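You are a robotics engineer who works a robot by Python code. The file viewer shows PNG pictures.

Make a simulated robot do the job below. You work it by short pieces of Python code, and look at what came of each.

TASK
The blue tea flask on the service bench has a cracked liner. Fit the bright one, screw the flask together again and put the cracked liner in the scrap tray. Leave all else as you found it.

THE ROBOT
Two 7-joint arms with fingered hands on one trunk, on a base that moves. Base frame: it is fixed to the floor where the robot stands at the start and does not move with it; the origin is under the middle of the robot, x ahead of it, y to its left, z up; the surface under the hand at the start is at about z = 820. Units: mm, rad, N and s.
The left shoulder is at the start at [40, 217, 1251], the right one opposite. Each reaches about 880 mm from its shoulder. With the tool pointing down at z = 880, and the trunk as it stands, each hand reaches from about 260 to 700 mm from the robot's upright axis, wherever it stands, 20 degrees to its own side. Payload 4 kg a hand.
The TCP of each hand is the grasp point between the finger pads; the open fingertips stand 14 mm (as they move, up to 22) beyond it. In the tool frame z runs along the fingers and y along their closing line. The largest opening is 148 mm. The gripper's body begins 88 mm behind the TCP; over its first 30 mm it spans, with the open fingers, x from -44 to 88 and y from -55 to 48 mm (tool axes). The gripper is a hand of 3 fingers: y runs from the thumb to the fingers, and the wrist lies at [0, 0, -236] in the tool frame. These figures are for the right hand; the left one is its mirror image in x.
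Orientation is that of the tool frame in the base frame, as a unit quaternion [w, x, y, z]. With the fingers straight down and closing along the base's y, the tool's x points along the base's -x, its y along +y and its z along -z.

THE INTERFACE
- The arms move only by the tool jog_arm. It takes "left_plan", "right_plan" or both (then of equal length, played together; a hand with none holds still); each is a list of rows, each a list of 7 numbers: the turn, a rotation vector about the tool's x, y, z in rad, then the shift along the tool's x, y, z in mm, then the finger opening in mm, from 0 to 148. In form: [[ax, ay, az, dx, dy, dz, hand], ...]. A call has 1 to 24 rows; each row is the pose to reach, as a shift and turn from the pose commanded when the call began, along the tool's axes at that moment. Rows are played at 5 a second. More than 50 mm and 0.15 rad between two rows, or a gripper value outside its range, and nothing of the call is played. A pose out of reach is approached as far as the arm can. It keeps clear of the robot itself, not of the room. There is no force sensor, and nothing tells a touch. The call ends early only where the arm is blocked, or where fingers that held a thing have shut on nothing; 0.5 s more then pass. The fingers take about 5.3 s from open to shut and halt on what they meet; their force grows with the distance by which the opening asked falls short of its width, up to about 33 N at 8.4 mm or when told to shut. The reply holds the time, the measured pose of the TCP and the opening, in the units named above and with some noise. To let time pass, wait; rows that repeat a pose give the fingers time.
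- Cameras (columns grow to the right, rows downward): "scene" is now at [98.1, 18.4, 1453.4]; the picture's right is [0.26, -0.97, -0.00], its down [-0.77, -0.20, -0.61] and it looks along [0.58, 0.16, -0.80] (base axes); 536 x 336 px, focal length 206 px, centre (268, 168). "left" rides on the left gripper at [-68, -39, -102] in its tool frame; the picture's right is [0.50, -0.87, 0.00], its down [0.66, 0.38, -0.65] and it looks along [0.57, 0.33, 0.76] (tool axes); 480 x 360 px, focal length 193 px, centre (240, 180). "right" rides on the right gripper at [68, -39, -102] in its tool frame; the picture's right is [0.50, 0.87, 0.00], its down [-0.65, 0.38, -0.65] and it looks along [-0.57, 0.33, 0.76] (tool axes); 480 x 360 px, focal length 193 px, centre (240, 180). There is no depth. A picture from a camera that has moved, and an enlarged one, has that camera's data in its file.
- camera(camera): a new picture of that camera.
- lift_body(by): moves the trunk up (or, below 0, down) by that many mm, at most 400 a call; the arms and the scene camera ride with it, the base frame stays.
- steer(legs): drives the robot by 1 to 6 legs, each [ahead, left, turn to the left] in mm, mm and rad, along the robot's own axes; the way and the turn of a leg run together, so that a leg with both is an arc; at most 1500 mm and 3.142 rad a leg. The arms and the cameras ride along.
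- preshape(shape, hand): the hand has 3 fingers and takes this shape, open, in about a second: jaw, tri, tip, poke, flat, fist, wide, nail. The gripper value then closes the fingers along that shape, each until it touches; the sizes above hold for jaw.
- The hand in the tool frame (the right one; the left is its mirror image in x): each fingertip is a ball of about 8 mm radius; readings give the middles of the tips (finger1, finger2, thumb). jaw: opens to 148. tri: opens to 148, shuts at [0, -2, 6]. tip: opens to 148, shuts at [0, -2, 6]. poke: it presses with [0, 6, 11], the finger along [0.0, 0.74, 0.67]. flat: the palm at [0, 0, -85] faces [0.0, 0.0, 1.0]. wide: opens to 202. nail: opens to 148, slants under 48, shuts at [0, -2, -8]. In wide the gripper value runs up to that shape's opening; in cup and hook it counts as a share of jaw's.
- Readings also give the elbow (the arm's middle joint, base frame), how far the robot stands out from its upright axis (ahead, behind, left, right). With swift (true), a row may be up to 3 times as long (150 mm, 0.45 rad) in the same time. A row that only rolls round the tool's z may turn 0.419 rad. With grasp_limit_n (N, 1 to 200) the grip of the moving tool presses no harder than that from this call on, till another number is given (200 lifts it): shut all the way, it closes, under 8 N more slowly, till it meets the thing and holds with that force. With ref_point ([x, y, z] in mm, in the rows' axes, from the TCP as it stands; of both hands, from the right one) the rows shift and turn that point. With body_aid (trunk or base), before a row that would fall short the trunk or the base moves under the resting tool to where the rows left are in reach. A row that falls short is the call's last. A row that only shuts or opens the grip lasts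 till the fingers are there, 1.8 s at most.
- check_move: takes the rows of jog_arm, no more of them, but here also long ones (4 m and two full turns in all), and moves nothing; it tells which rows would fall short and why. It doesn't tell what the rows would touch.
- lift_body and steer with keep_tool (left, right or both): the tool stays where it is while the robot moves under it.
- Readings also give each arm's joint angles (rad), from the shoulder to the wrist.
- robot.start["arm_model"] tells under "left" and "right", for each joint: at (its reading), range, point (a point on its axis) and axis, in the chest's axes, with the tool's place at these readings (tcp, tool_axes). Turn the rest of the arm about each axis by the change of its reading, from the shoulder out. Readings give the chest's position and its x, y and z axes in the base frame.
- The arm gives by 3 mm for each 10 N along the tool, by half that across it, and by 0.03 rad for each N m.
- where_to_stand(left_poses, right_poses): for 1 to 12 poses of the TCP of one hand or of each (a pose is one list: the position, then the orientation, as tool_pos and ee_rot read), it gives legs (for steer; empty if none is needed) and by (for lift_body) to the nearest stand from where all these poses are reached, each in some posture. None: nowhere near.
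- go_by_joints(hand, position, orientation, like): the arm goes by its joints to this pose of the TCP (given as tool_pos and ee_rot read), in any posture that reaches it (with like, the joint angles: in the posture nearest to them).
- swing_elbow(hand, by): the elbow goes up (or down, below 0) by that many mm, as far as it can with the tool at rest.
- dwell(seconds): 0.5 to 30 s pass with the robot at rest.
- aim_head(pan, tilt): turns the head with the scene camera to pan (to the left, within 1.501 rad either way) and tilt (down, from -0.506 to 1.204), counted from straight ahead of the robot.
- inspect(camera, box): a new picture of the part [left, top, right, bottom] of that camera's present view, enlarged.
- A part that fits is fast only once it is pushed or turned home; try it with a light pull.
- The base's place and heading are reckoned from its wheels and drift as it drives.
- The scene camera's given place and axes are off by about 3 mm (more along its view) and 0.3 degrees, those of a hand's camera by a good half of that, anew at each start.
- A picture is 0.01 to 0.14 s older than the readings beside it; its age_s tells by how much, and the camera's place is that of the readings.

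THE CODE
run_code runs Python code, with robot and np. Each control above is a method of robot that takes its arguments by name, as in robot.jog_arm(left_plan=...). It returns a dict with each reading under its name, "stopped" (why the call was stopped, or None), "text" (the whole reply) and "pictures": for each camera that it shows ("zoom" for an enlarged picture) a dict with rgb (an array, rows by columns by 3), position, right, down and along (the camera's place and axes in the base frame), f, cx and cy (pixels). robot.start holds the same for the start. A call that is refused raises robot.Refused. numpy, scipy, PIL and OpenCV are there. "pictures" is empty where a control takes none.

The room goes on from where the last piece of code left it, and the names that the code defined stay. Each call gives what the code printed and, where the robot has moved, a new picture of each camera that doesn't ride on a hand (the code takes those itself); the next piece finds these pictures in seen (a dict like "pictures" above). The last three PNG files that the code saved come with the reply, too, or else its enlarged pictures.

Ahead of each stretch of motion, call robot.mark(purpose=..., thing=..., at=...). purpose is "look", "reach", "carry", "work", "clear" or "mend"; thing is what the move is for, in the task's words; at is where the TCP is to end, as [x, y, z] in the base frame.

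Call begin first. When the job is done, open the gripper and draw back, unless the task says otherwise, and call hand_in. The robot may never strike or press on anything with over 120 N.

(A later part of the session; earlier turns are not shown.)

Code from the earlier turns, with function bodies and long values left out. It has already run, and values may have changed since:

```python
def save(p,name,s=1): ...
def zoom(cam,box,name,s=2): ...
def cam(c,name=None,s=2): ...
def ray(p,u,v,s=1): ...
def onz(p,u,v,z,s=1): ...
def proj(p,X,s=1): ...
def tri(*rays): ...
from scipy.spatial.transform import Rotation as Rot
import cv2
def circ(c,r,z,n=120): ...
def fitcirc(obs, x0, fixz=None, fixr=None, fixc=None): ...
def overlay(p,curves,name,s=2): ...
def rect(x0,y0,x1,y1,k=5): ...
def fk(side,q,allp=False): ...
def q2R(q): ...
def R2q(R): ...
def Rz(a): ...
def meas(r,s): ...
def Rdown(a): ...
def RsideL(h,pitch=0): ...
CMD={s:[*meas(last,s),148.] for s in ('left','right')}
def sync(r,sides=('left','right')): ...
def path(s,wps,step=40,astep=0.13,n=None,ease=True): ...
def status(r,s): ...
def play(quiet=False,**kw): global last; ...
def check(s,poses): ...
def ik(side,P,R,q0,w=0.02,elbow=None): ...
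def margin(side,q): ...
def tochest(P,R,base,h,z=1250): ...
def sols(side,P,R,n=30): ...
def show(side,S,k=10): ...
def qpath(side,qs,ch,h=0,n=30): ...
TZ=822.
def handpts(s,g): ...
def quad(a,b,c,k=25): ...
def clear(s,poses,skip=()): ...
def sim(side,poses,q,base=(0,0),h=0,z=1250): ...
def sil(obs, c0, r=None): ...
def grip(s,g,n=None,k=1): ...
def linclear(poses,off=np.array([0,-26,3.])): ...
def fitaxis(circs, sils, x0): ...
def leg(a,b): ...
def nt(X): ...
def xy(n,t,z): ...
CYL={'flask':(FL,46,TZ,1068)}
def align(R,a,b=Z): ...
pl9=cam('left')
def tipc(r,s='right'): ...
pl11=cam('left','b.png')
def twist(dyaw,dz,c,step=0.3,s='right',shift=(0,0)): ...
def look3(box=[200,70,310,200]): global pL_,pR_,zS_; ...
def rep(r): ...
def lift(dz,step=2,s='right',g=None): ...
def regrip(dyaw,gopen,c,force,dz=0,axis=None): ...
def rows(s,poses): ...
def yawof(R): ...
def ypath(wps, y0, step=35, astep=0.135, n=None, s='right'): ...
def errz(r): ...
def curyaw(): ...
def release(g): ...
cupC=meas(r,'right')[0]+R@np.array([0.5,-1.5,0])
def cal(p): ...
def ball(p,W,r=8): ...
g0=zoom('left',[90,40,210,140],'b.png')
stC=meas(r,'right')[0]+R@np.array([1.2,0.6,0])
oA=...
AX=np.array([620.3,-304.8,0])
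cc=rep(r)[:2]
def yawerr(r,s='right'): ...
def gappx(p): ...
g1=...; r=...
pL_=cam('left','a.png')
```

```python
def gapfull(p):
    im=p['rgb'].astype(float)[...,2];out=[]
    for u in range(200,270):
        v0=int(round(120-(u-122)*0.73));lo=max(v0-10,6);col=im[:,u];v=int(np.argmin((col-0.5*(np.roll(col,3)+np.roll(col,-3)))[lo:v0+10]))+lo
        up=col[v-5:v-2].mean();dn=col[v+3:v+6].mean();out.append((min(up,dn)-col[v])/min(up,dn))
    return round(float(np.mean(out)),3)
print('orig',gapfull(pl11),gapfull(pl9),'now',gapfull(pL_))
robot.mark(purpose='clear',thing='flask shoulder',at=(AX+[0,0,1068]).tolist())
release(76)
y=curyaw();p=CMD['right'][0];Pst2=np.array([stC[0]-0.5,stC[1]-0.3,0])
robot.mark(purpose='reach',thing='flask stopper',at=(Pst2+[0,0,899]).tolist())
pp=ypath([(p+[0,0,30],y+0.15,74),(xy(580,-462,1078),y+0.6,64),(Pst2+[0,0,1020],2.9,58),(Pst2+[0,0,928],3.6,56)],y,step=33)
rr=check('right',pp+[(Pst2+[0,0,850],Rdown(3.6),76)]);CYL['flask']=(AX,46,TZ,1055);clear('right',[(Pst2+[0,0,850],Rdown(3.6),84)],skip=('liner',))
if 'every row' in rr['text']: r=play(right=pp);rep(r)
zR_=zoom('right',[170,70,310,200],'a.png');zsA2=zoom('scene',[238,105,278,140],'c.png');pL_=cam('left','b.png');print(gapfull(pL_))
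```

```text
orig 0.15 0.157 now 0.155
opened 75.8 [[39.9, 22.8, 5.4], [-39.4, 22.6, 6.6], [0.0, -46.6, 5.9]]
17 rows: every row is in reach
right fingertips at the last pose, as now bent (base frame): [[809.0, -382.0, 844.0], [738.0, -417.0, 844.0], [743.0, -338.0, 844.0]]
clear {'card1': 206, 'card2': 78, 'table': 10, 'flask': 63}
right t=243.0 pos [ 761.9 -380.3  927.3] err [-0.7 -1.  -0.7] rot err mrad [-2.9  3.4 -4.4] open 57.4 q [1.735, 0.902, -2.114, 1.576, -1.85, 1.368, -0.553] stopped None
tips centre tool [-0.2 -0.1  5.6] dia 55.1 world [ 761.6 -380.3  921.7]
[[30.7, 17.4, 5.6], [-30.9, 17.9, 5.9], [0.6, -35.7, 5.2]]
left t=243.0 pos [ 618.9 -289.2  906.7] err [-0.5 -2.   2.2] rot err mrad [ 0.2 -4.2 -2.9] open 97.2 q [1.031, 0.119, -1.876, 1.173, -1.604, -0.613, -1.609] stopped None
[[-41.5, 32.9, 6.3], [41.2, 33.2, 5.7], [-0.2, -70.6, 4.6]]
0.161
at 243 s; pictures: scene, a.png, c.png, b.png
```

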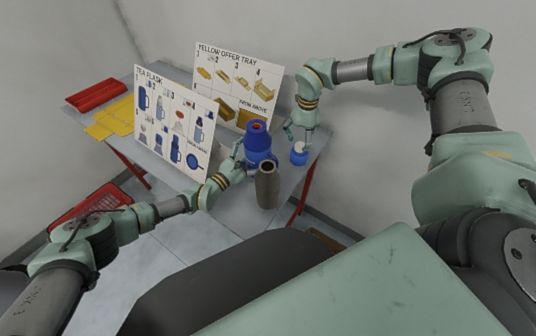

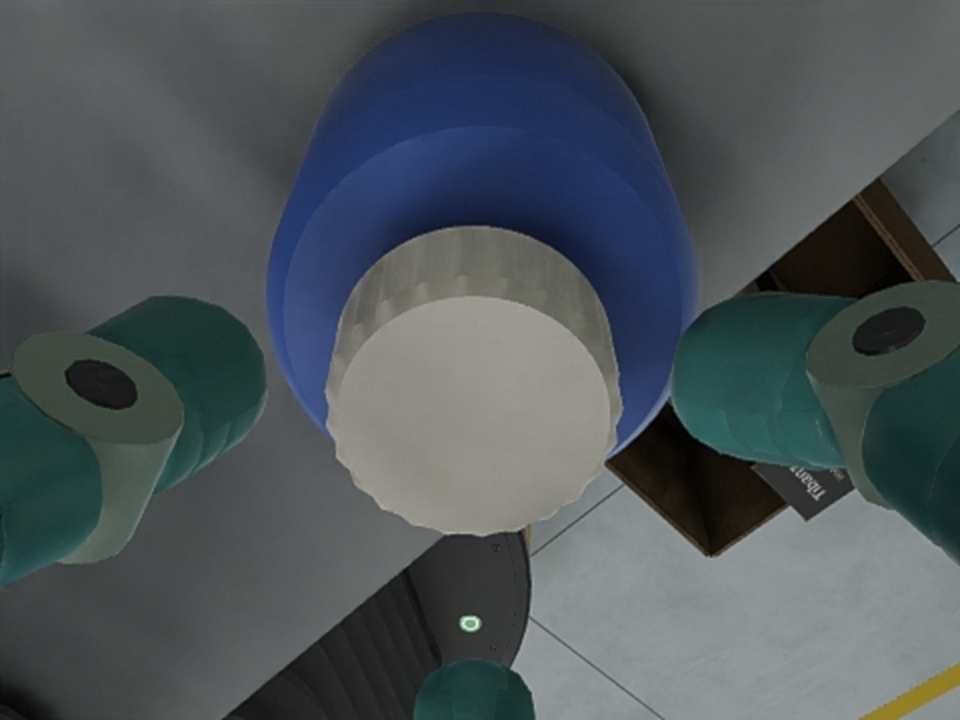

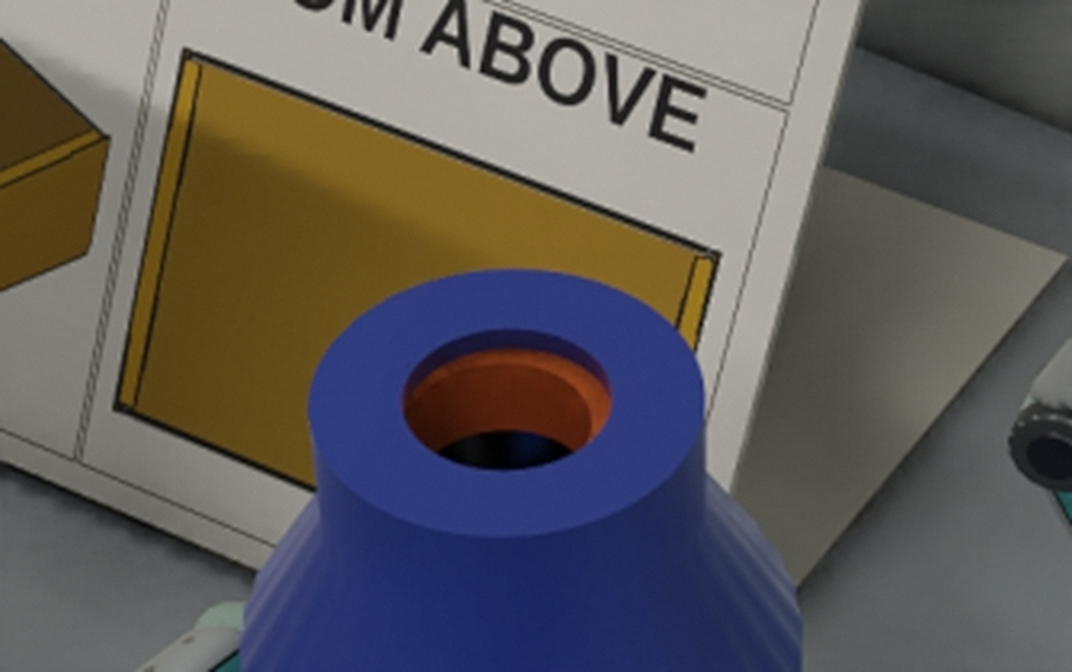

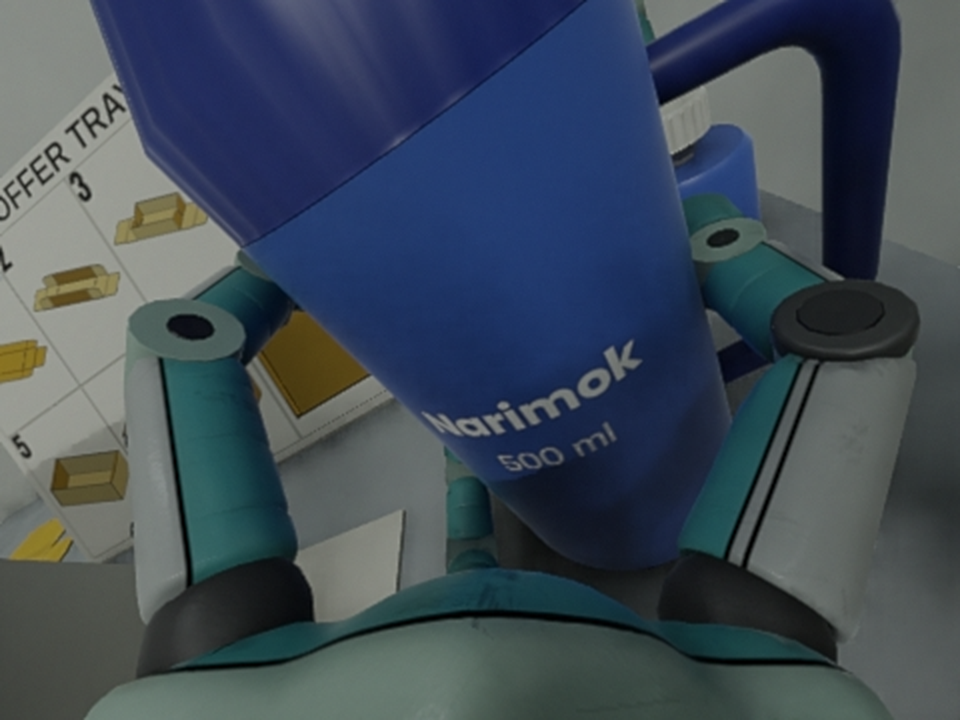

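```python
x0_,e=fitcirc([oA],[622,-309,1036.6,31],fixz=1036.6)
oA2=(zsA2,2,[(308,403),(337,332),(412,283),(508,268),(603,284),(678,335),(705,403),(674,473),(594,523),(507,537),(412,521),(338,472)])
x1_,e=fitcirc([oA2],[622,-309,1036.6,31],fixz=1036.6);print(x1_-x0_)
AX=np.array([620.2,-304.9,0])+[*(x1_-x0_)[:2],0];print(AX)
x,e=fitcirc([(cal(zR_),2,[(337,420),(360,350),(410,310),(475,296),(540,310),(590,352),(612,420),(585,490),(475,534),(362,488)])],[763,-379,902,19],fixr=19.2);print('stopper',x,e)
r=play(right=ypath([(Pst2+[0,0,899.5],3.6,54)],3.6,step=10));tipc(r)
r=grip('right',0,20);cc=rep(r)[:2];zst2=meas(r,'right')[0][2]
Y1=5.95;M=AX-Rdown(Y1)@np.array([*cc,0])
robot.mark(purpose='carry',thing='flask stopper',at=(M+[0,0,1060]).tolist())
p=CMD['right'][0]
pp=ypath([(p+[0,0,25],3.7),(p+[0,0,130],4.3),(xy(590,-470,1095),5.0),(M+[0,0,1090],5.65),(M+[0,0,1069],Y1)],3.6,step=28)
rr=check('right',pp)
if 'every row' in rr['text']: r=play(right=pp);rep(r)
z1=zoom('right',[175,95,305,205],'a.png');z2=zoom('scene',[238,105,278,140],'b.png')
```

```text
[-2.5 -1.2  0.   0.1]
[ 617.7 -306.1    0. ]
stopper [ 761.4 -380.   898.7   19.2] 0.17
right t=244.3 pos [ 764.  -379.2  898.7] err [ 1.4  0.1 -0.8] rot err mrad [-2.9  3.4 -4.4] open 55.0 q [1.667, 0.89, -2.107, 1.541, -1.857, 1.312, -0.538] stopped None
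tips centre tool [0.4 0.3 6.2] dia 53.5 world [ 764.5 -379.3  892.5]
right t=246.0 pos [ 763.6 -379.2  898.5] err [ 1.   0.1 -1. ] rot err mrad [-2.9  3.4 -4.4] open 39.3 q [1.665, 0.89, -2.105, 1.541, -1.857, 1.312, -0.536] stopped None
[[22.9, 13.4, 5.0], [-22.0, 13.2, 4.2], [-0.1, -25.1, 5.1]]
tips centre tool [0.5 0.7 4.8] dia 35.5 world [ 764.3 -379.6  893.7]
[[22.9, 13.4, 5.0], [-22.0, 13.2, 4.2], [-0.1, -25.1, 5.1]]
left t=246.0 pos [ 619.  -289.2  906.7] err [-0.4 -2.   2.2] rot err mrad [ 0.2 -4.2 -2.9] open 98.0 q [1.031, 0.119, -1.876, 1.173, -1.604, -0.611, -1.609] stopped None
[[-42.3, 34.5, 6.1], [42.4, 32.9, 6.4], [-0.2, -70.6, 4.6]]
18 rows: every row is in reach
right fingertips at the last pose, as now bent (base frame): [[601.0, -287.0, 1064.0], [644.0, -302.0, 1064.0], [610.0, -330.0, 1064.0]]
right t=250.2 pos [ 618.1 -306.8 1069. ] err [ 0.2  0.1 -0. ] rot err mrad [-2.9  6.6 -4.3] open 39.4 q [2.0, 0.579, -2.086, 1.599, -1.665, 1.555, -2.717] stopped None
tips centre tool [0.5 0.7 4.8] dia 35.5 world [ 617.8 -306.  1064.2]
[[22.9, 13.4, 5.0], [-22.0, 13.2, 4.2], [-0.1, -25.1, 5.1]]
left t=250.2 pos [ 618.9 -289.1  906.6] err [-0.5 -1.9  2.1] rot err mrad [ 1.6 -2.8 -4.2] open 98.1 q [1.031, 0.119, -1.874, 1.175, -1.6, -0.607, -1.614] stopped None
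[[-42.3, 34.5, 6.1], [42.4, 32.9, 6.4], [-0.2, -70.6, 4.6]]
at 250 s; pictures: scene, a.png, b.png
```

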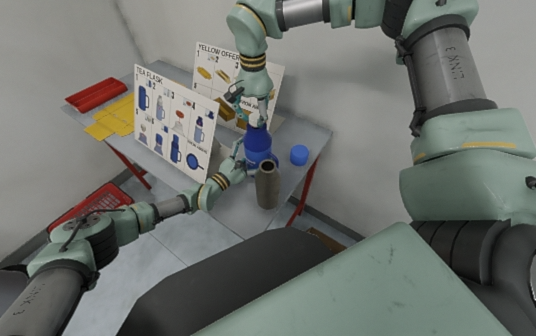

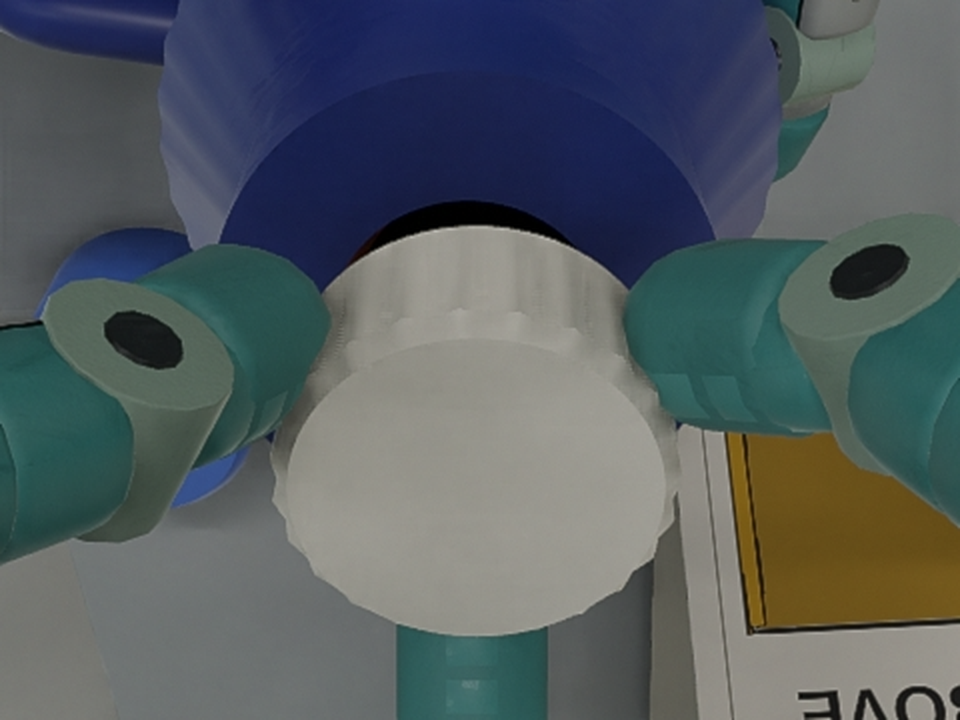

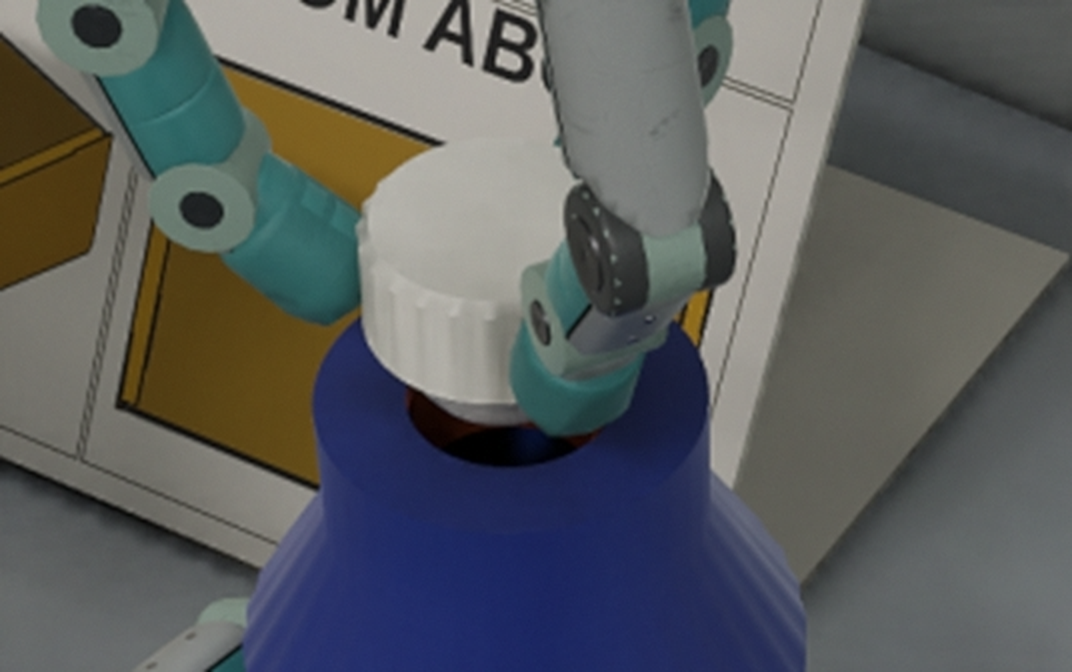

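```python
zc=cal(z1)
a,e=fitcirc([(zc,2,[(287,480),(315,405),(385,353),(475,338),(565,353),(635,405),(666,482),(635,565),(475,636),(322,572)])],[618,-306,1068,19],fixr=19.2);print(a,e)
b,e=fitcirc([(zc,2,[(220,242),(260,160),(350,93),(468,70),(580,92),(670,155),(716,237)])],[618,-306,1036,31],fixz=1036.6);print(b,e)
R=CMD['right'][1];M=M+[0,-0.9,0]
r=play(right=[(M+[0,0,z],R,0) for z in (1065,1061,1058)]);rep(r)
robot.mark(purpose='work',thing='flask stopper',at=(M+[0,0,1055]).tolist())
zt0=meas(r,'right')[0][2]
r=play(right=twist(-5.5,-2.4,cc,0.31));rep(r)
z1=zoom('right',[175,105,305,205],'a.png');z2=zoom('scene',[238,105,278,140],'b.png')
```

```text
[ 618.3 -305.  1070.4   19.2] 0.11
[ 617.9 -306.  1036.6   31.1] 0.1
right t=251.3 pos [ 617.8 -306.9 1058. ] err [-0.1  0.9  0. ] rot err mrad [-2.9  6.6 -6.3] open 39.4 q [1.983, 0.583, -2.087, 1.606, -1.676, 1.536, -2.7] stopped None
tips centre tool [0.5 0.7 4.8] dia 35.5 world [ 617.5 -306.1 1053.2]
[[22.9, 13.4, 5.0], [-22.0, 13.2, 4.2], [-0.1, -25.1, 5.1]]
left t=251.3 pos [ 619.  -289.1  906.7] err [-0.4 -1.9  2.2] rot err mrad [ 0.1 -2.8 -2.8] open 97.9 q [1.031, 0.119, -1.874, 1.175, -1.6, -0.607, -1.616] stopped None
[[-42.3, 34.5, 6.1], [42.4, 34.3, 5.1], [-0.5, -70.7, 4.9]]
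right t=255.6 pos [ 620.  -307.6 1055.2] err [ 1.6 -0.3 -0.4] rot err mrad [1.5 2.4 1.6] open 39.3 q [1.801, 0.642, -1.794, 1.614, -1.948, 1.78, 2.747] stopped None
tips centre tool [0.8 0.8 4.8] dia 35.9 world [ 618.9 -307.2 1050.4]
[[22.7, 14.8, 4.5], [-21.7, 13.8, 4.9], [-0.1, -25.1, 5.1]]
left t=255.6 pos [ 618.8 -289.2  906.7] err [-0.6 -2.   2.2] rot err mrad [ 3.  -4.1 -2.9] open 97.4 q [1.031, 0.119, -1.874, 1.176, -1.6, -0.607, -1.616] stopped None
[[-40.9, 32.9, 5.9], [41.1, 33.2, 6.7], [-0.5, -70.7, 4.9]]
at 256 s; pictures: scene, a.png, b.png
```

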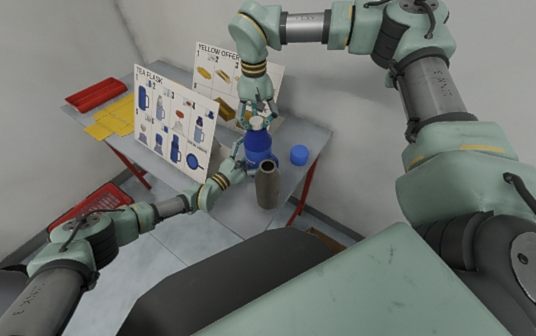

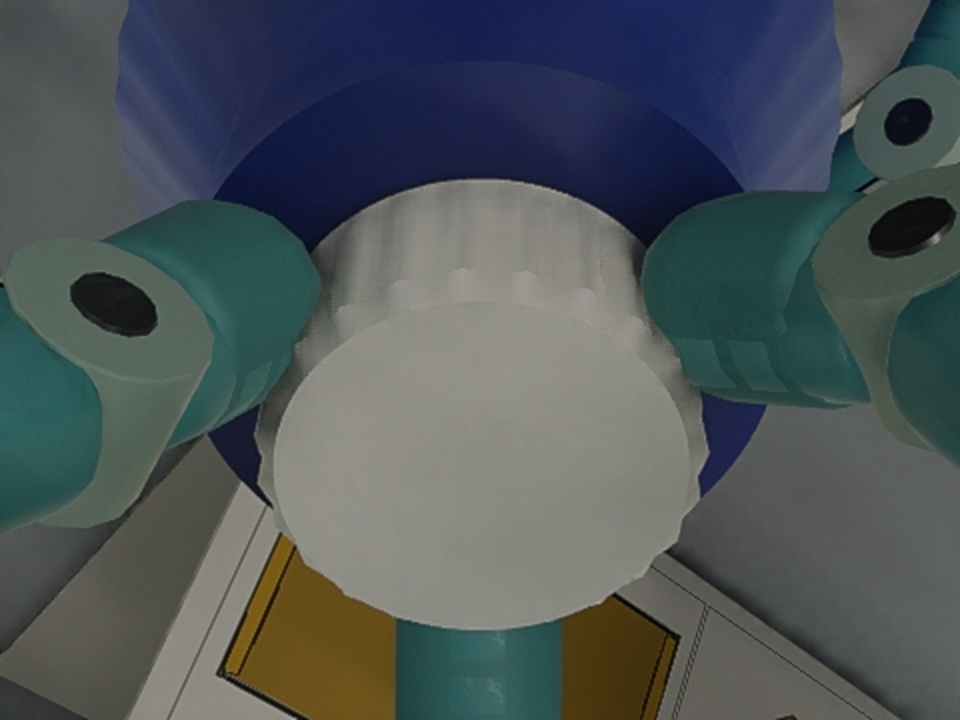

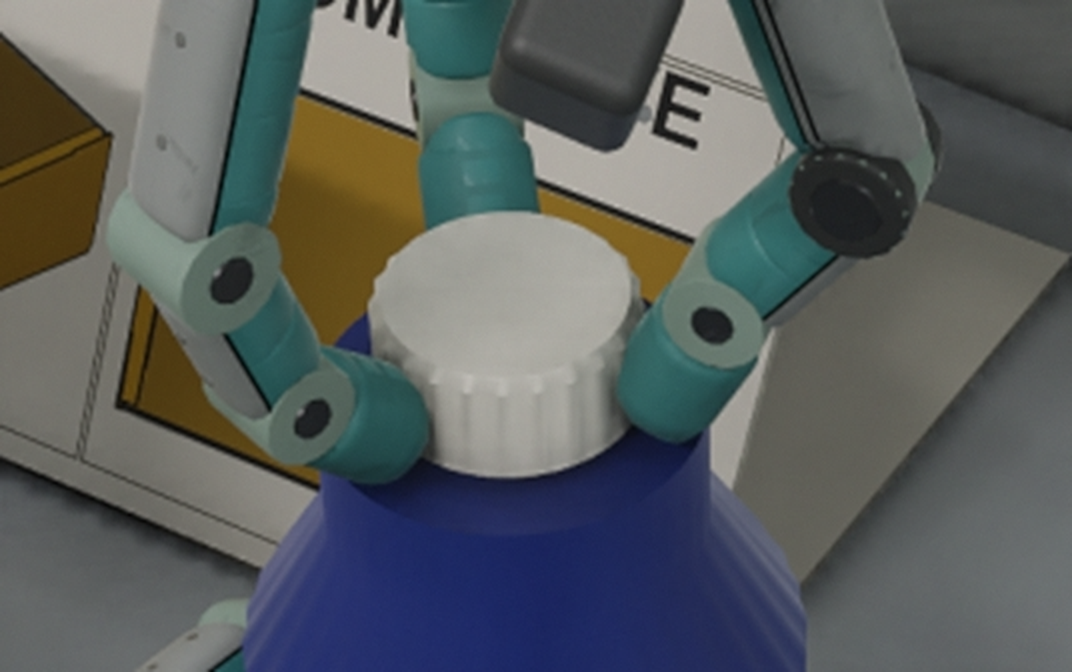

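```python
AX=np.array([618.2,-306.6,0])
r=regrip(5.5,56,cc,25,dz=3.3,axis=AX);cc=rep(r)[:2]
z0=zoom('right',[175,105,305,205],'c.png')
r=play(right=twist(-3.6,-1.9,cc,0.3));rep(r)
z1=zoom('right',[175,105,305,205],'a.png');z2=zoom('scene',[238,105,278,140],'b.png')
```

```text
opened 56.6
right t=262.7 pos [ 618.1 -306.5 1058.2] err [-0.1  0.1 -0.7] rot err mrad [-2.3 -1.6  3.5] open 35.6 q [1.974, 0.581, -2.08, 1.607, -1.689, 1.541, -2.7] stopped None
[[22.2, 13.7, 5.1], [-22.0, 13.2, 5.8], [0.3, -25.0, 5.4]]
tips centre tool [0.2 0.6 5.4] dia 35.2 world [ 618.1 -305.9 1052.8]
[[22.2, 13.7, 5.1], [-22.0, 13.2, 5.8], [0.3, -25.0, 5.4]]
left t=262.7 pos [ 619.4 -288.3  906.1] err [-0.  -1.1  1.6] rot err mrad [-1.2 -4.3 -1.5] open 97.6 q [1.03, 0.117, -1.876, 1.169, -1.604, -0.611, -1.609] stopped None
[[-42.4, 34.4, 5.7], [41.8, 33.5, 5.4], [0.5, -69.4, 3.6]]
right t=266.3 pos [ 619.6 -305.1 1055.3] err [ 1.2  0.3 -1.7] rot err mrad [1.5 3.7 3.1] open 35.5 q [1.895, 0.614, -1.951, 1.607, -1.805, 1.642, 0.878] stopped None
tips centre tool [0.3 1.2 5.3] dia 34.7 world [ 619.  -306.2 1050. ]
[[23.0, 12.6, 5.8], [-22.0, 13.2, 5.8], [0.2, -24.2, 4.3]]
left t=266.3 pos [ 619.3 -288.5  906.3] err [-0.1 -1.3  1.8] rot err mrad [ 0.1 -1.4 -5.7] open 97.6 q [1.031, 0.117, -1.878, 1.169, -1.607, -0.614, -1.602] stopped None
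[[-42.4, 34.4, 5.7], [41.8, 33.5, 5.4], [0.5, -69.4, 3.6]]
at 266 s; pictures: scene, c.png, a.png, b.png
```

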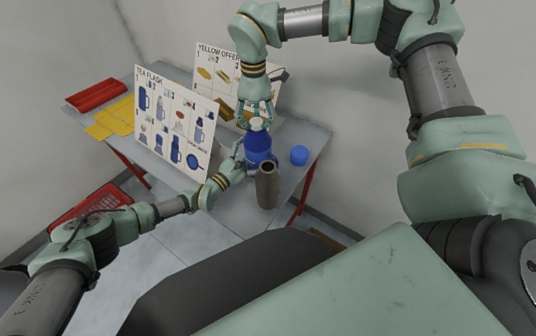

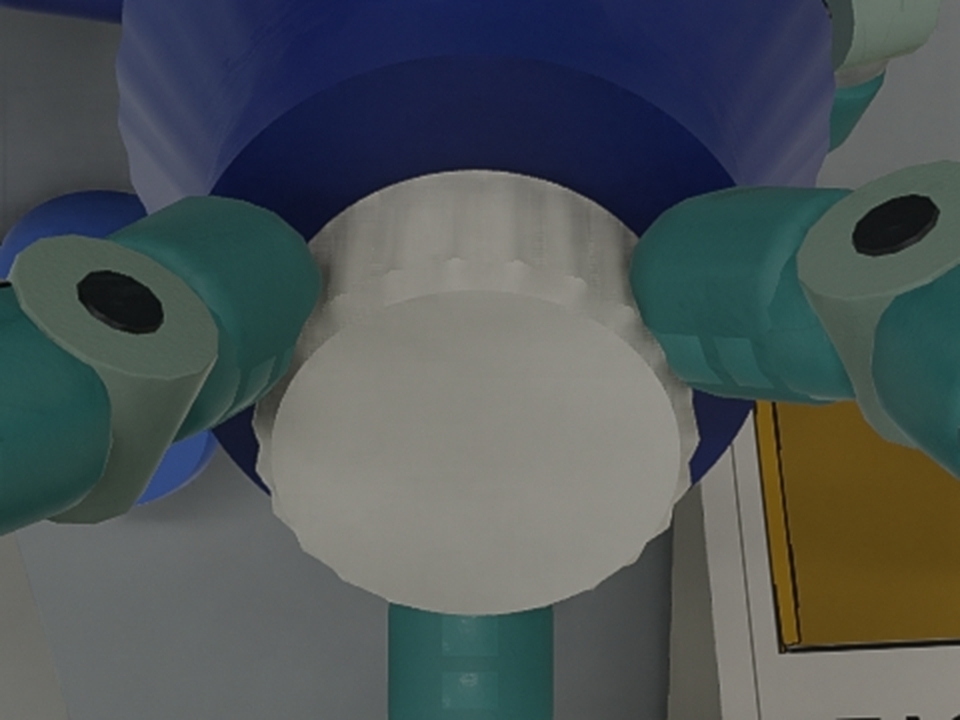

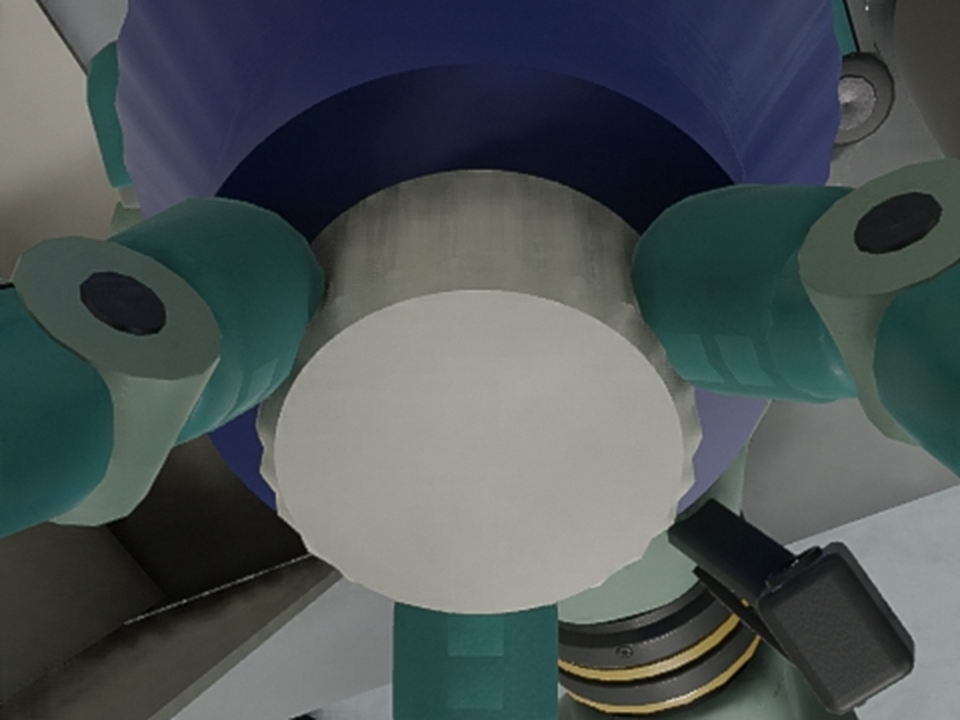

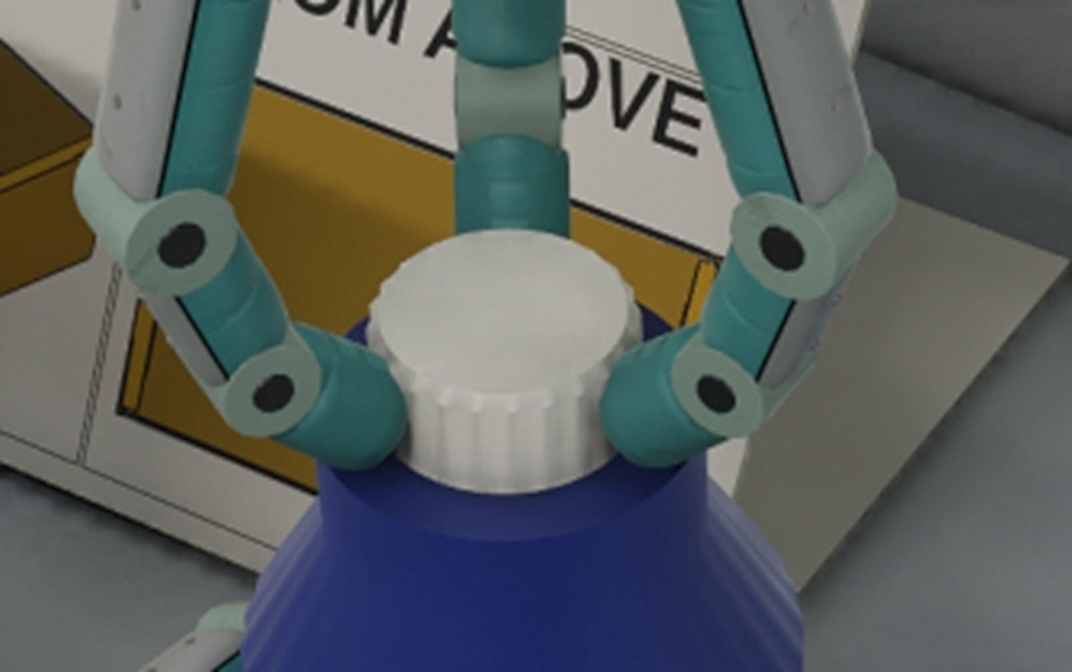

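```python
for i in range(8):
    r=play(right=twist(-0.12,-0.1,cc,0.06),quiet=True)
    print(round(yawerr(r)),round(yawerr(r,'left')),round(errz(r),1),r['right_fingertips'],r['stopped'])
    if yawerr(r)>20 or yawerr(r,'left')<-18: break
z1=zoom('right',[175,105,305,205],'a.png');z2=zoom('scene',[238,105,278,140],'b.png');pL_=cam('left','c.png')
```

```text
5 -10 -0.6 [[23.0, 12.6, 5.8], [-22.0, 13.2, 5.8], [0.2, -24.2, 4.3]] None
8 -9 -0.3 [[23.0, 12.6, 5.8], [-22.0, 13.2, 5.8], [0.2, -24.2, 4.3]] None
13 -11 -0.9 [[23.6, 12.3, 5.4], [-21.8, 13.6, 5.7], [0.2, -24.2, 4.3]] None
15 -13 -0.4 [[23.5, 12.2, 6.0], [-21.1, 13.6, 5.8], [0.2, -24.2, 4.3]] None
23 -24 0.2 [[24.4, 11.1, 6.3], [-18.1, 15.4, 4.8], [0.1, -24.3, 6.4]] None
at 271 s; pictures: scene, a.png, b.png, c.png
```

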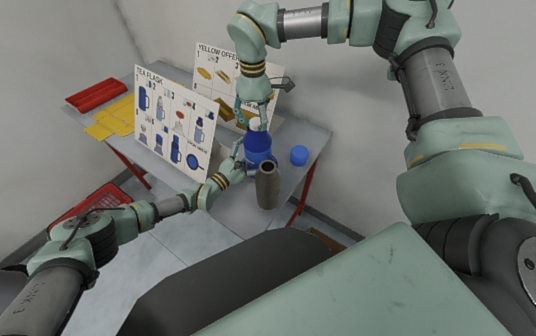

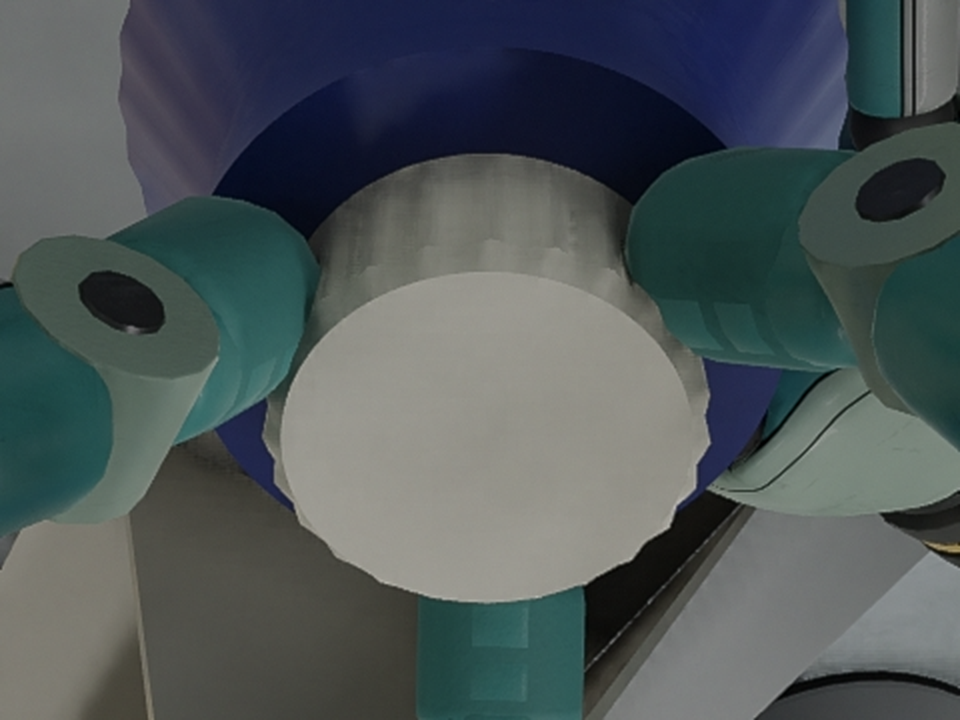

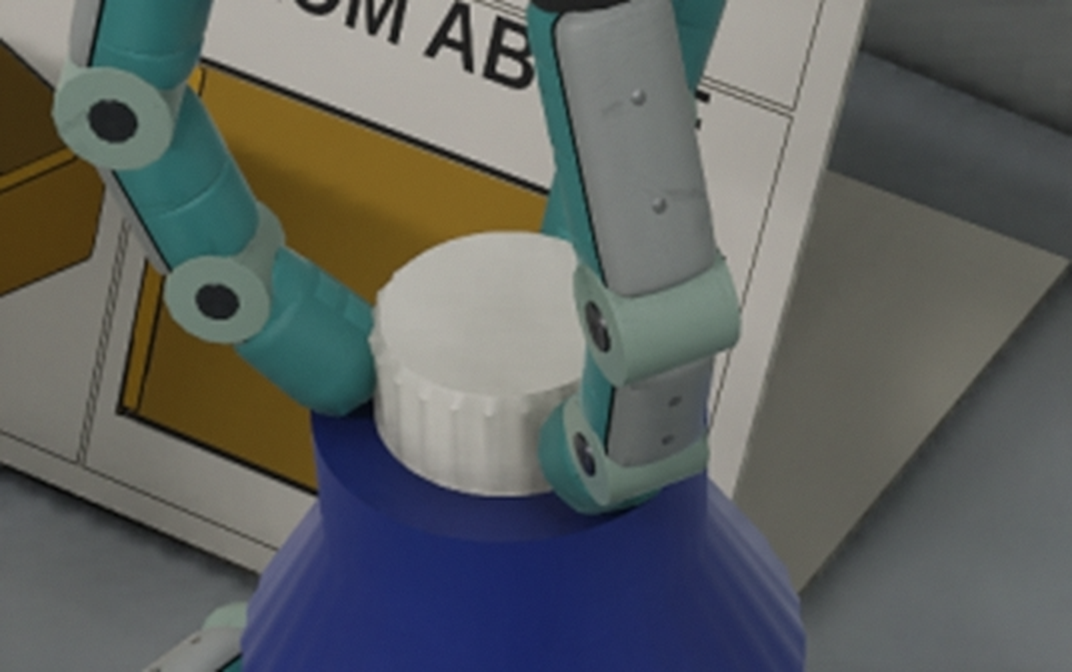

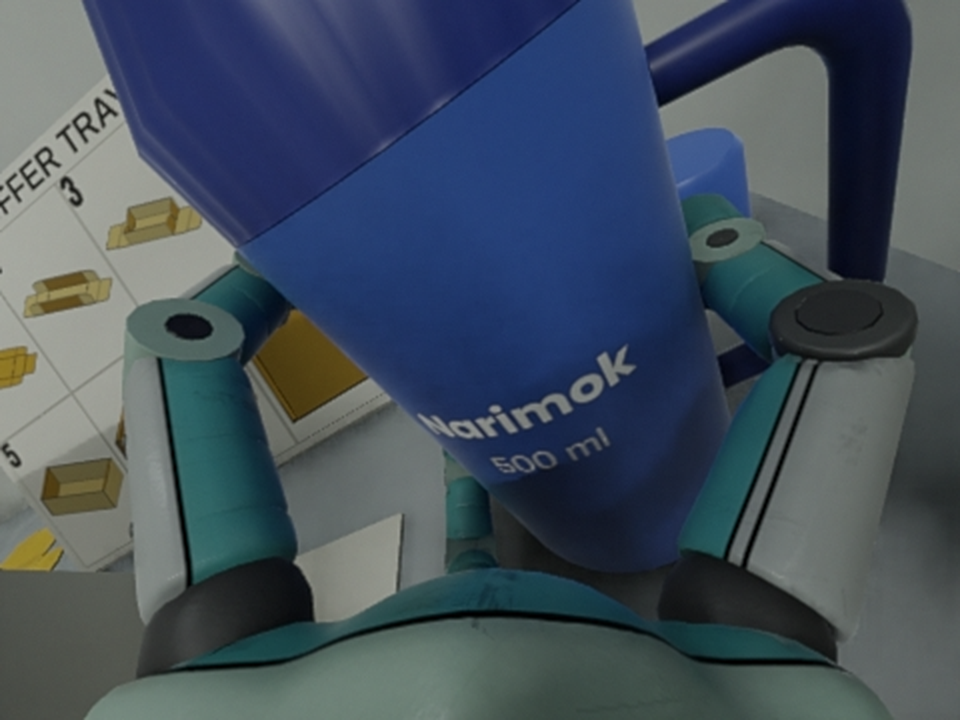

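```python
robot.mark(purpose='clear',thing='flask stopper',at=(AX+[0,0,1085]).tolist())
release(58)
y=curyaw();p=CMD['right'][0];Pc2=np.array([cupC[0]-0.5,cupC[1],0])
robot.mark(purpose='reach',thing='flask cup',at=(Pc2+[0,0,850]).tolist())
pp=ypath([(p+[0,0,28],y+0.15,64),(xy(585,-465,1092),y+0.55,76),(Pc2+[0,0,1020],2.8,84),(Pc2+[0,0,900],3.6,84)],y,step=33)
r=play(right=pp);rep(r)
zR_=zoom('right',[170,70,310,200],'a.png');zsA3=zoom('scene',[238,105,278,140],'c.png');pL_=cam('left','b.png');print(gapfull(pL_))
```

```text
opened 58.5 [[32.2, 18.0, 5.7], [-30.8, 18.5, 5.9], [-0.6, -36.8, 5.6]]
right t=276.8 pos [ 763.1 -380.7  900.5] err [ 0.3 -0.9  0.5] rot err mrad [-4.4  1.  -4.4] open 83.2 q [1.686, 0.888, -2.136, 1.555, -1.845, 1.297, -0.524] stopped None
tips centre tool [-0.5  0.6  6.1] dia 83.7 world [ 762.9 -381.5  894.4]
[[43.3, 24.4, 6.8], [-43.8, 25.3, 5.4], [-0.3, -49.2, 6.0]]
left t=276.8 pos [ 618.7 -289.   906.9] err [-0.7 -1.8  2.4] rot err mrad [ 0.   0.  -5.7] open 97.8 q [1.03, 0.119, -1.876, 1.169, -1.606, -0.613, -1.607] stopped None
[[-42.4, 34.4, 5.7], [41.2, 34.3, 5.6], [0.6, -70.7, 4.8]]
0.165
at 277 s; pictures: scene, a.png, c.png, b.png
```

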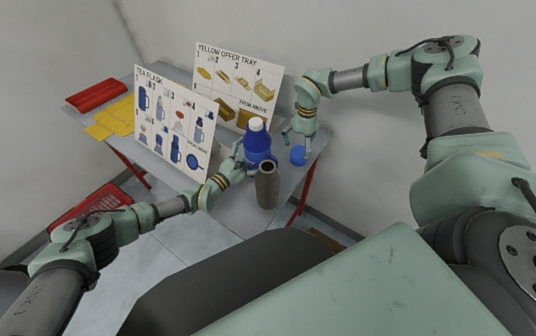

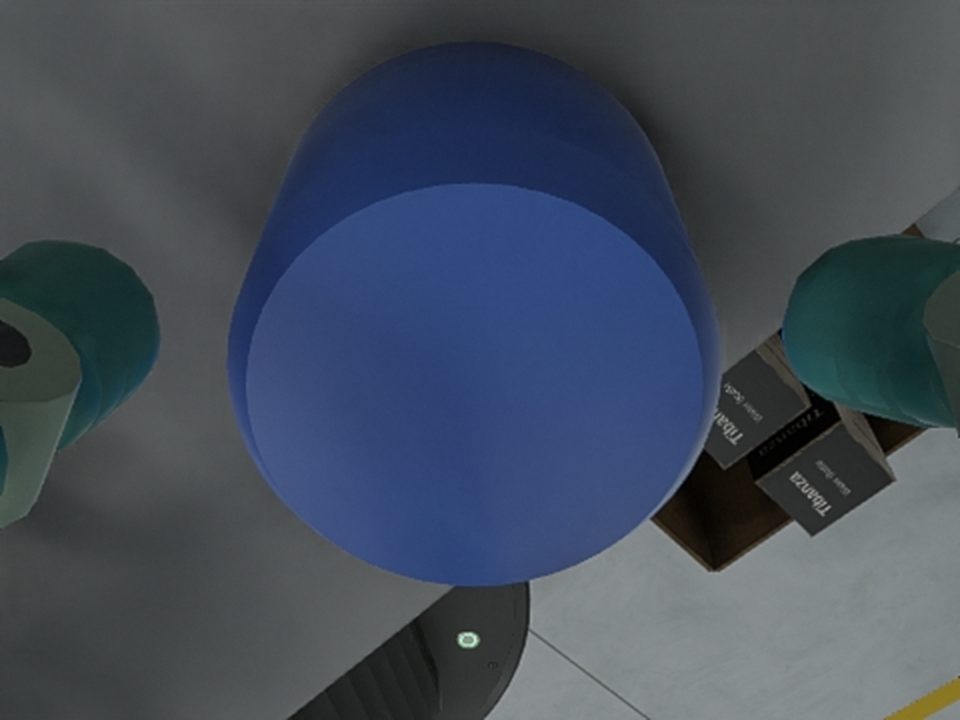

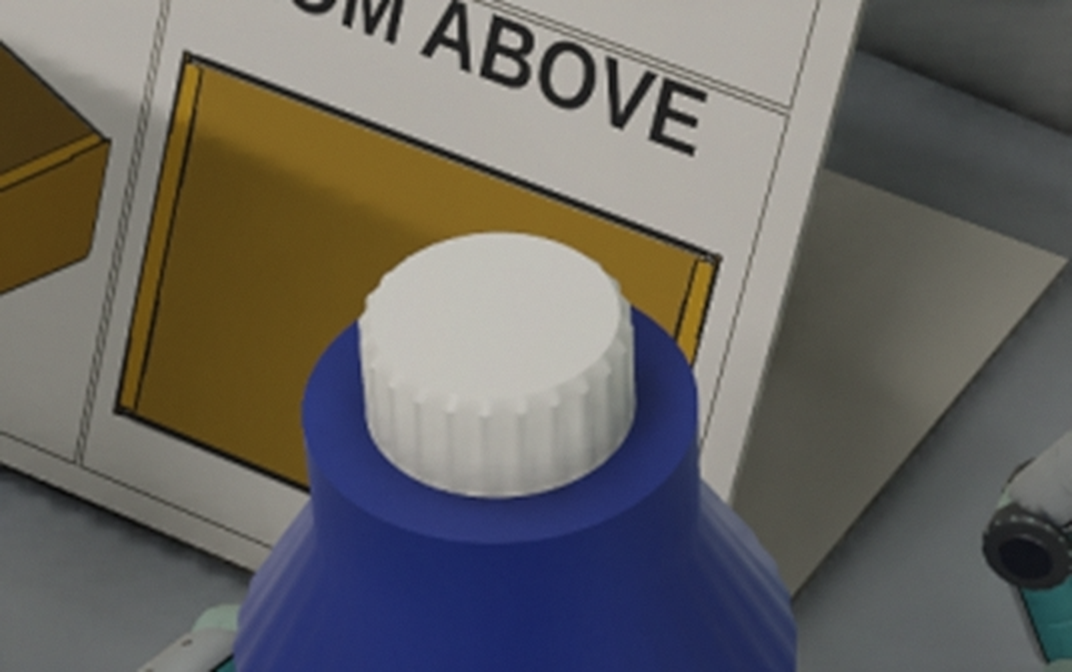

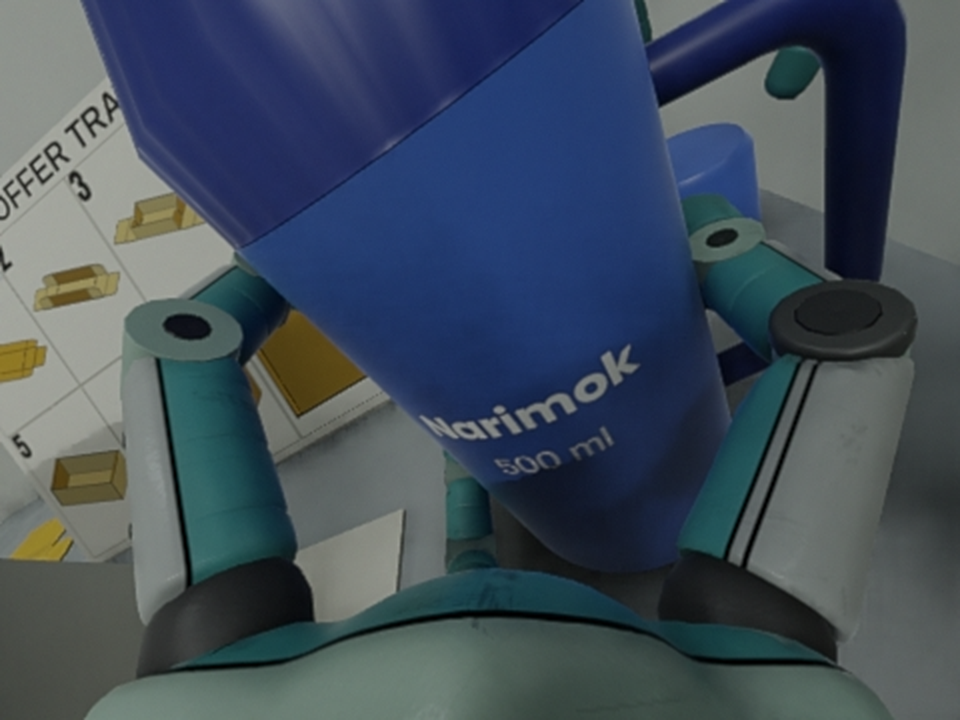

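```python
oA3=(zsA3,2,[(301,408),(322,352),(355,322),(635,309),(672,343),(698,408),(667,479),(587,529),(500,543),(405,527),(331,478)])
x1_,e=fitcirc([oA3],[622,-309,1036.6,31],fixz=1036.6);AX=np.array([620.4,-305,0])+[*(x1_-x0_)[:2],0];print(AX,e)
r=play(right=ypath([(Pc2+[0,0,850.5],3.6,82)],3.6,step=13));tipc(r)
r=grip('right',0,25);cc=rep(r)[:2];zc2=meas(r,'right')[0][2]
Y1=5.95;M=AX-Rdown(Y1)@np.array([*cc,0])
robot.mark(purpose='carry',thing='flask cup',at=(M+[0,0,1052]).tolist())
p=CMD['right'][0]
pp=ypath([(p+[0,0,40],3.75),(p+[0,0,195],4.4),(xy(590,-470,1115),5.05),(M+[0,0,1105],5.6),(M+[0,0,1072],Y1)],3.6,step=30)
r=play(right=pp);rep(r)
zR_=zoom('right',[165,40,315,235],'a.png');z2=zoom('scene',[233,95,283,150],'b.png')
```

```text
[ 616.7 -305.9    0. ] 0.28
right t=278.2 pos [ 762.8 -380.8  850.9] err [ 0.  -1.   0.4] rot err mrad [-4.4  1.  -4.4] open 81.5 q [1.567, 0.855, -2.119, 1.48, -1.85, 1.203, -0.504] stopped None
tips centre tool [-0.8 -0.5  5.7] dia 81.5 world [ 761.9 -380.7  845.2]
right t=279.4 pos [ 762.7 -380.8  850.7] err [-0.1 -1.   0.2] rot err mrad [-2.4  1.5 -4.4] open 64.2 q [1.567, 0.855, -2.119, 1.48, -1.85, 1.201, -0.504] stopped None
[[33.5, 20.7, 5.8], [-34.1, 18.7, 5.2], [0.4, -38.5, 5.1]]
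tips centre tool [0.3 0.4 5.4] dia 61.9 world [ 763.1 -381.1  845.3]
[[33.5, 20.7, 5.8], [-34.1, 18.7, 5.2], [0.4, -38.5, 5.1]]
left t=279.4 pos [ 618.8 -289.   906.9] err [-0.6 -1.8  2.4] rot err mrad [ 0.1 -1.4 -2.9] open 97.8 q [1.03, 0.117, -1.876, 1.169, -1.606, -0.613, -1.607] stopped None
[[-42.4, 34.4, 5.7], [41.2, 34.3, 5.6], [0.6, -70.7, 4.8]]
right t=283.5 pos [ 617.1 -307.3 1072.8] err [ 0.2 -1.   0.8] rot err mrad [-2.3 -1.6  1.6] open 64.6 q [2.009, 0.574, -2.089, 1.606, -1.667, 1.555, -2.714] stopped None
tips centre tool [0.6 0.6 5.5] dia 62.2 world [ 616.8 -306.5 1067.3]
[[34.9, 19.4, 6.3], [-34.1, 18.7, 5.2], [0.4, -38.5, 5.1]]
left t=283.5 pos [ 618.8 -289.   906.9] err [-0.6 -1.8  2.4] rot err mrad [ 0.1 -1.4 -2.9] open 97.8 q [1.03, 0.117, -1.874, 1.171, -1.602, -0.609, -1.613] stopped None
[[-42.4, 34.4, 5.7], [41.2, 34.3, 5.6], [0.6, -70.7, 4.8]]
at 284 s; pictures: scene, a.png, b.png
```

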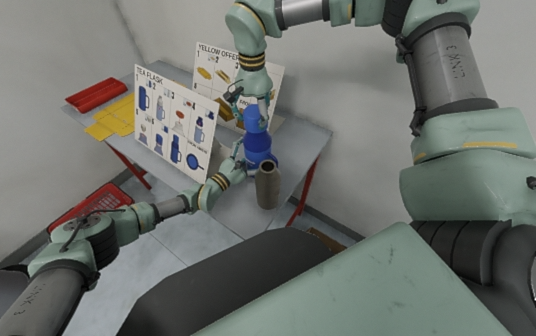

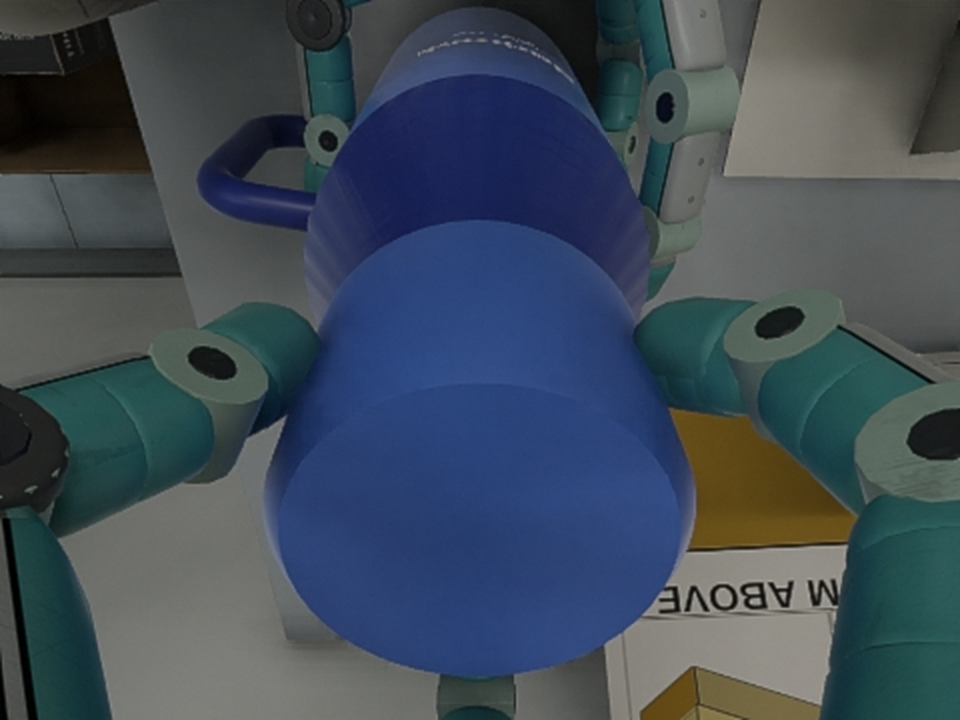

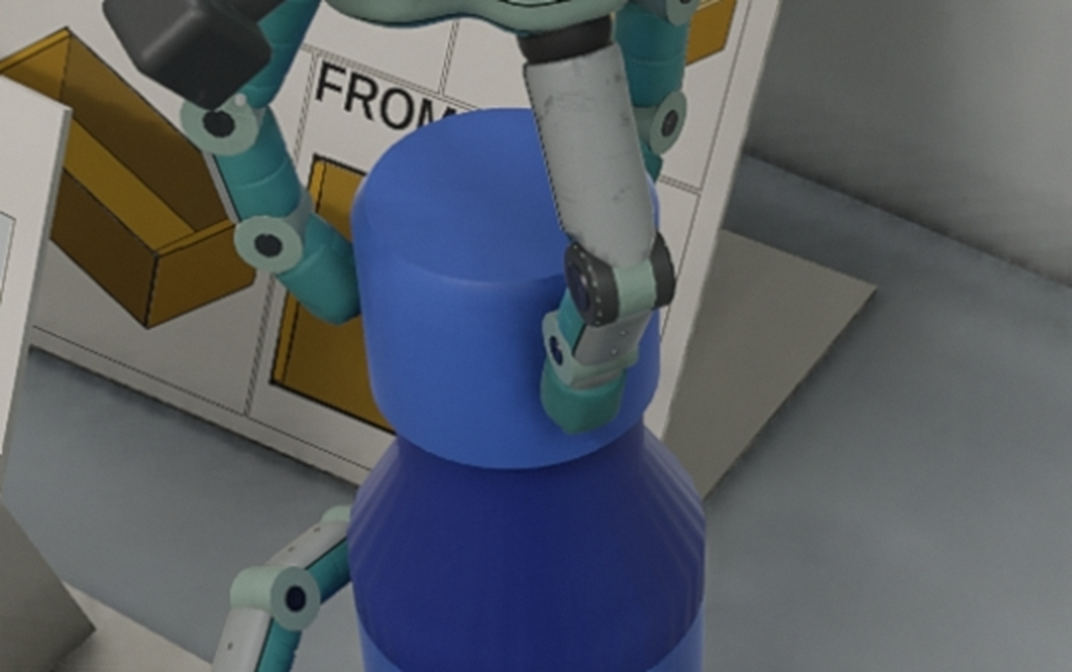

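```python
R=CMD['right'][1];M=M+[0.2,-0.3,0]
r=play(right=[(M+[0,0,z],R,0) for z in (1067,1062,1057,1053,1050.5)]);rep(r)
robot.mark(purpose='work',thing='flask cup',at=(M+[0,0,1045]).tolist())
if meas(r,'right')[0][2]<1056:
    r=play(right=twist(-5.5,-3.8,cc,0.31));rep(r)
pR_=cam('right','a.png');z2=zoom('scene',[233,95,283,150],'b.png')
```

```text
right t=285.1 pos [ 617.8 -307.4 1050.8] err [ 0.7 -0.8  0.3] rot err mrad [-0.3 -2.   1.6] open 64.7 q [1.97, 0.581, -2.093, 1.62, -1.689, 1.515, -2.681] stopped None
tips centre tool [0.1 0.3 4.8] dia 61.6 world [ 617.8 -307.1 1046. ]
[[33.5, 20.1, 4.2], [-34.1, 18.7, 5.2], [0.4, -38.5, 5.1]]
left t=285.1 pos [ 618.9 -289.1  907. ] err [-0.5 -1.9  2.5] rot err mrad [ 0.   0.  -2.8] open 97.8 q [1.03, 0.117, -1.874, 1.171, -1.602, -0.609, -1.614] stopped None
[[-42.4, 34.4, 5.7], [40.8, 33.6, 6.8], [0.6, -70.7, 4.8]]
right t=289.4 pos [ 618.1 -307.  1047.2] err [ 0.7 -0.6  0.5] rot err mrad [1.9 0.4 1.6] open 64.8 q [1.796, 0.635, -1.815, 1.616, -1.937, 1.747, 2.768] stopped None
tips centre tool [0.1 0.3 4.8] dia 61.6 world [ 617.9 -306.7 1042.4]
[[33.5, 20.1, 4.2], [-34.1, 18.7, 5.2], [0.4, -38.5, 5.1]]
left t=289.4 pos [ 618.8 -289.   907. ] err [-0.6 -1.8  2.5] rot err mrad [ 1.6 -2.8 -4.2] open 97.8 q [1.031, 0.117, -1.876, 1.169, -1.606, -0.611, -1.607] stopped None
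[[-42.4, 34.4, 5.7], [42.1, 34.7, 6.3], [0.6, -70.7, 4.8]]
at 289 s; pictures: scene, a.png, b.png
```

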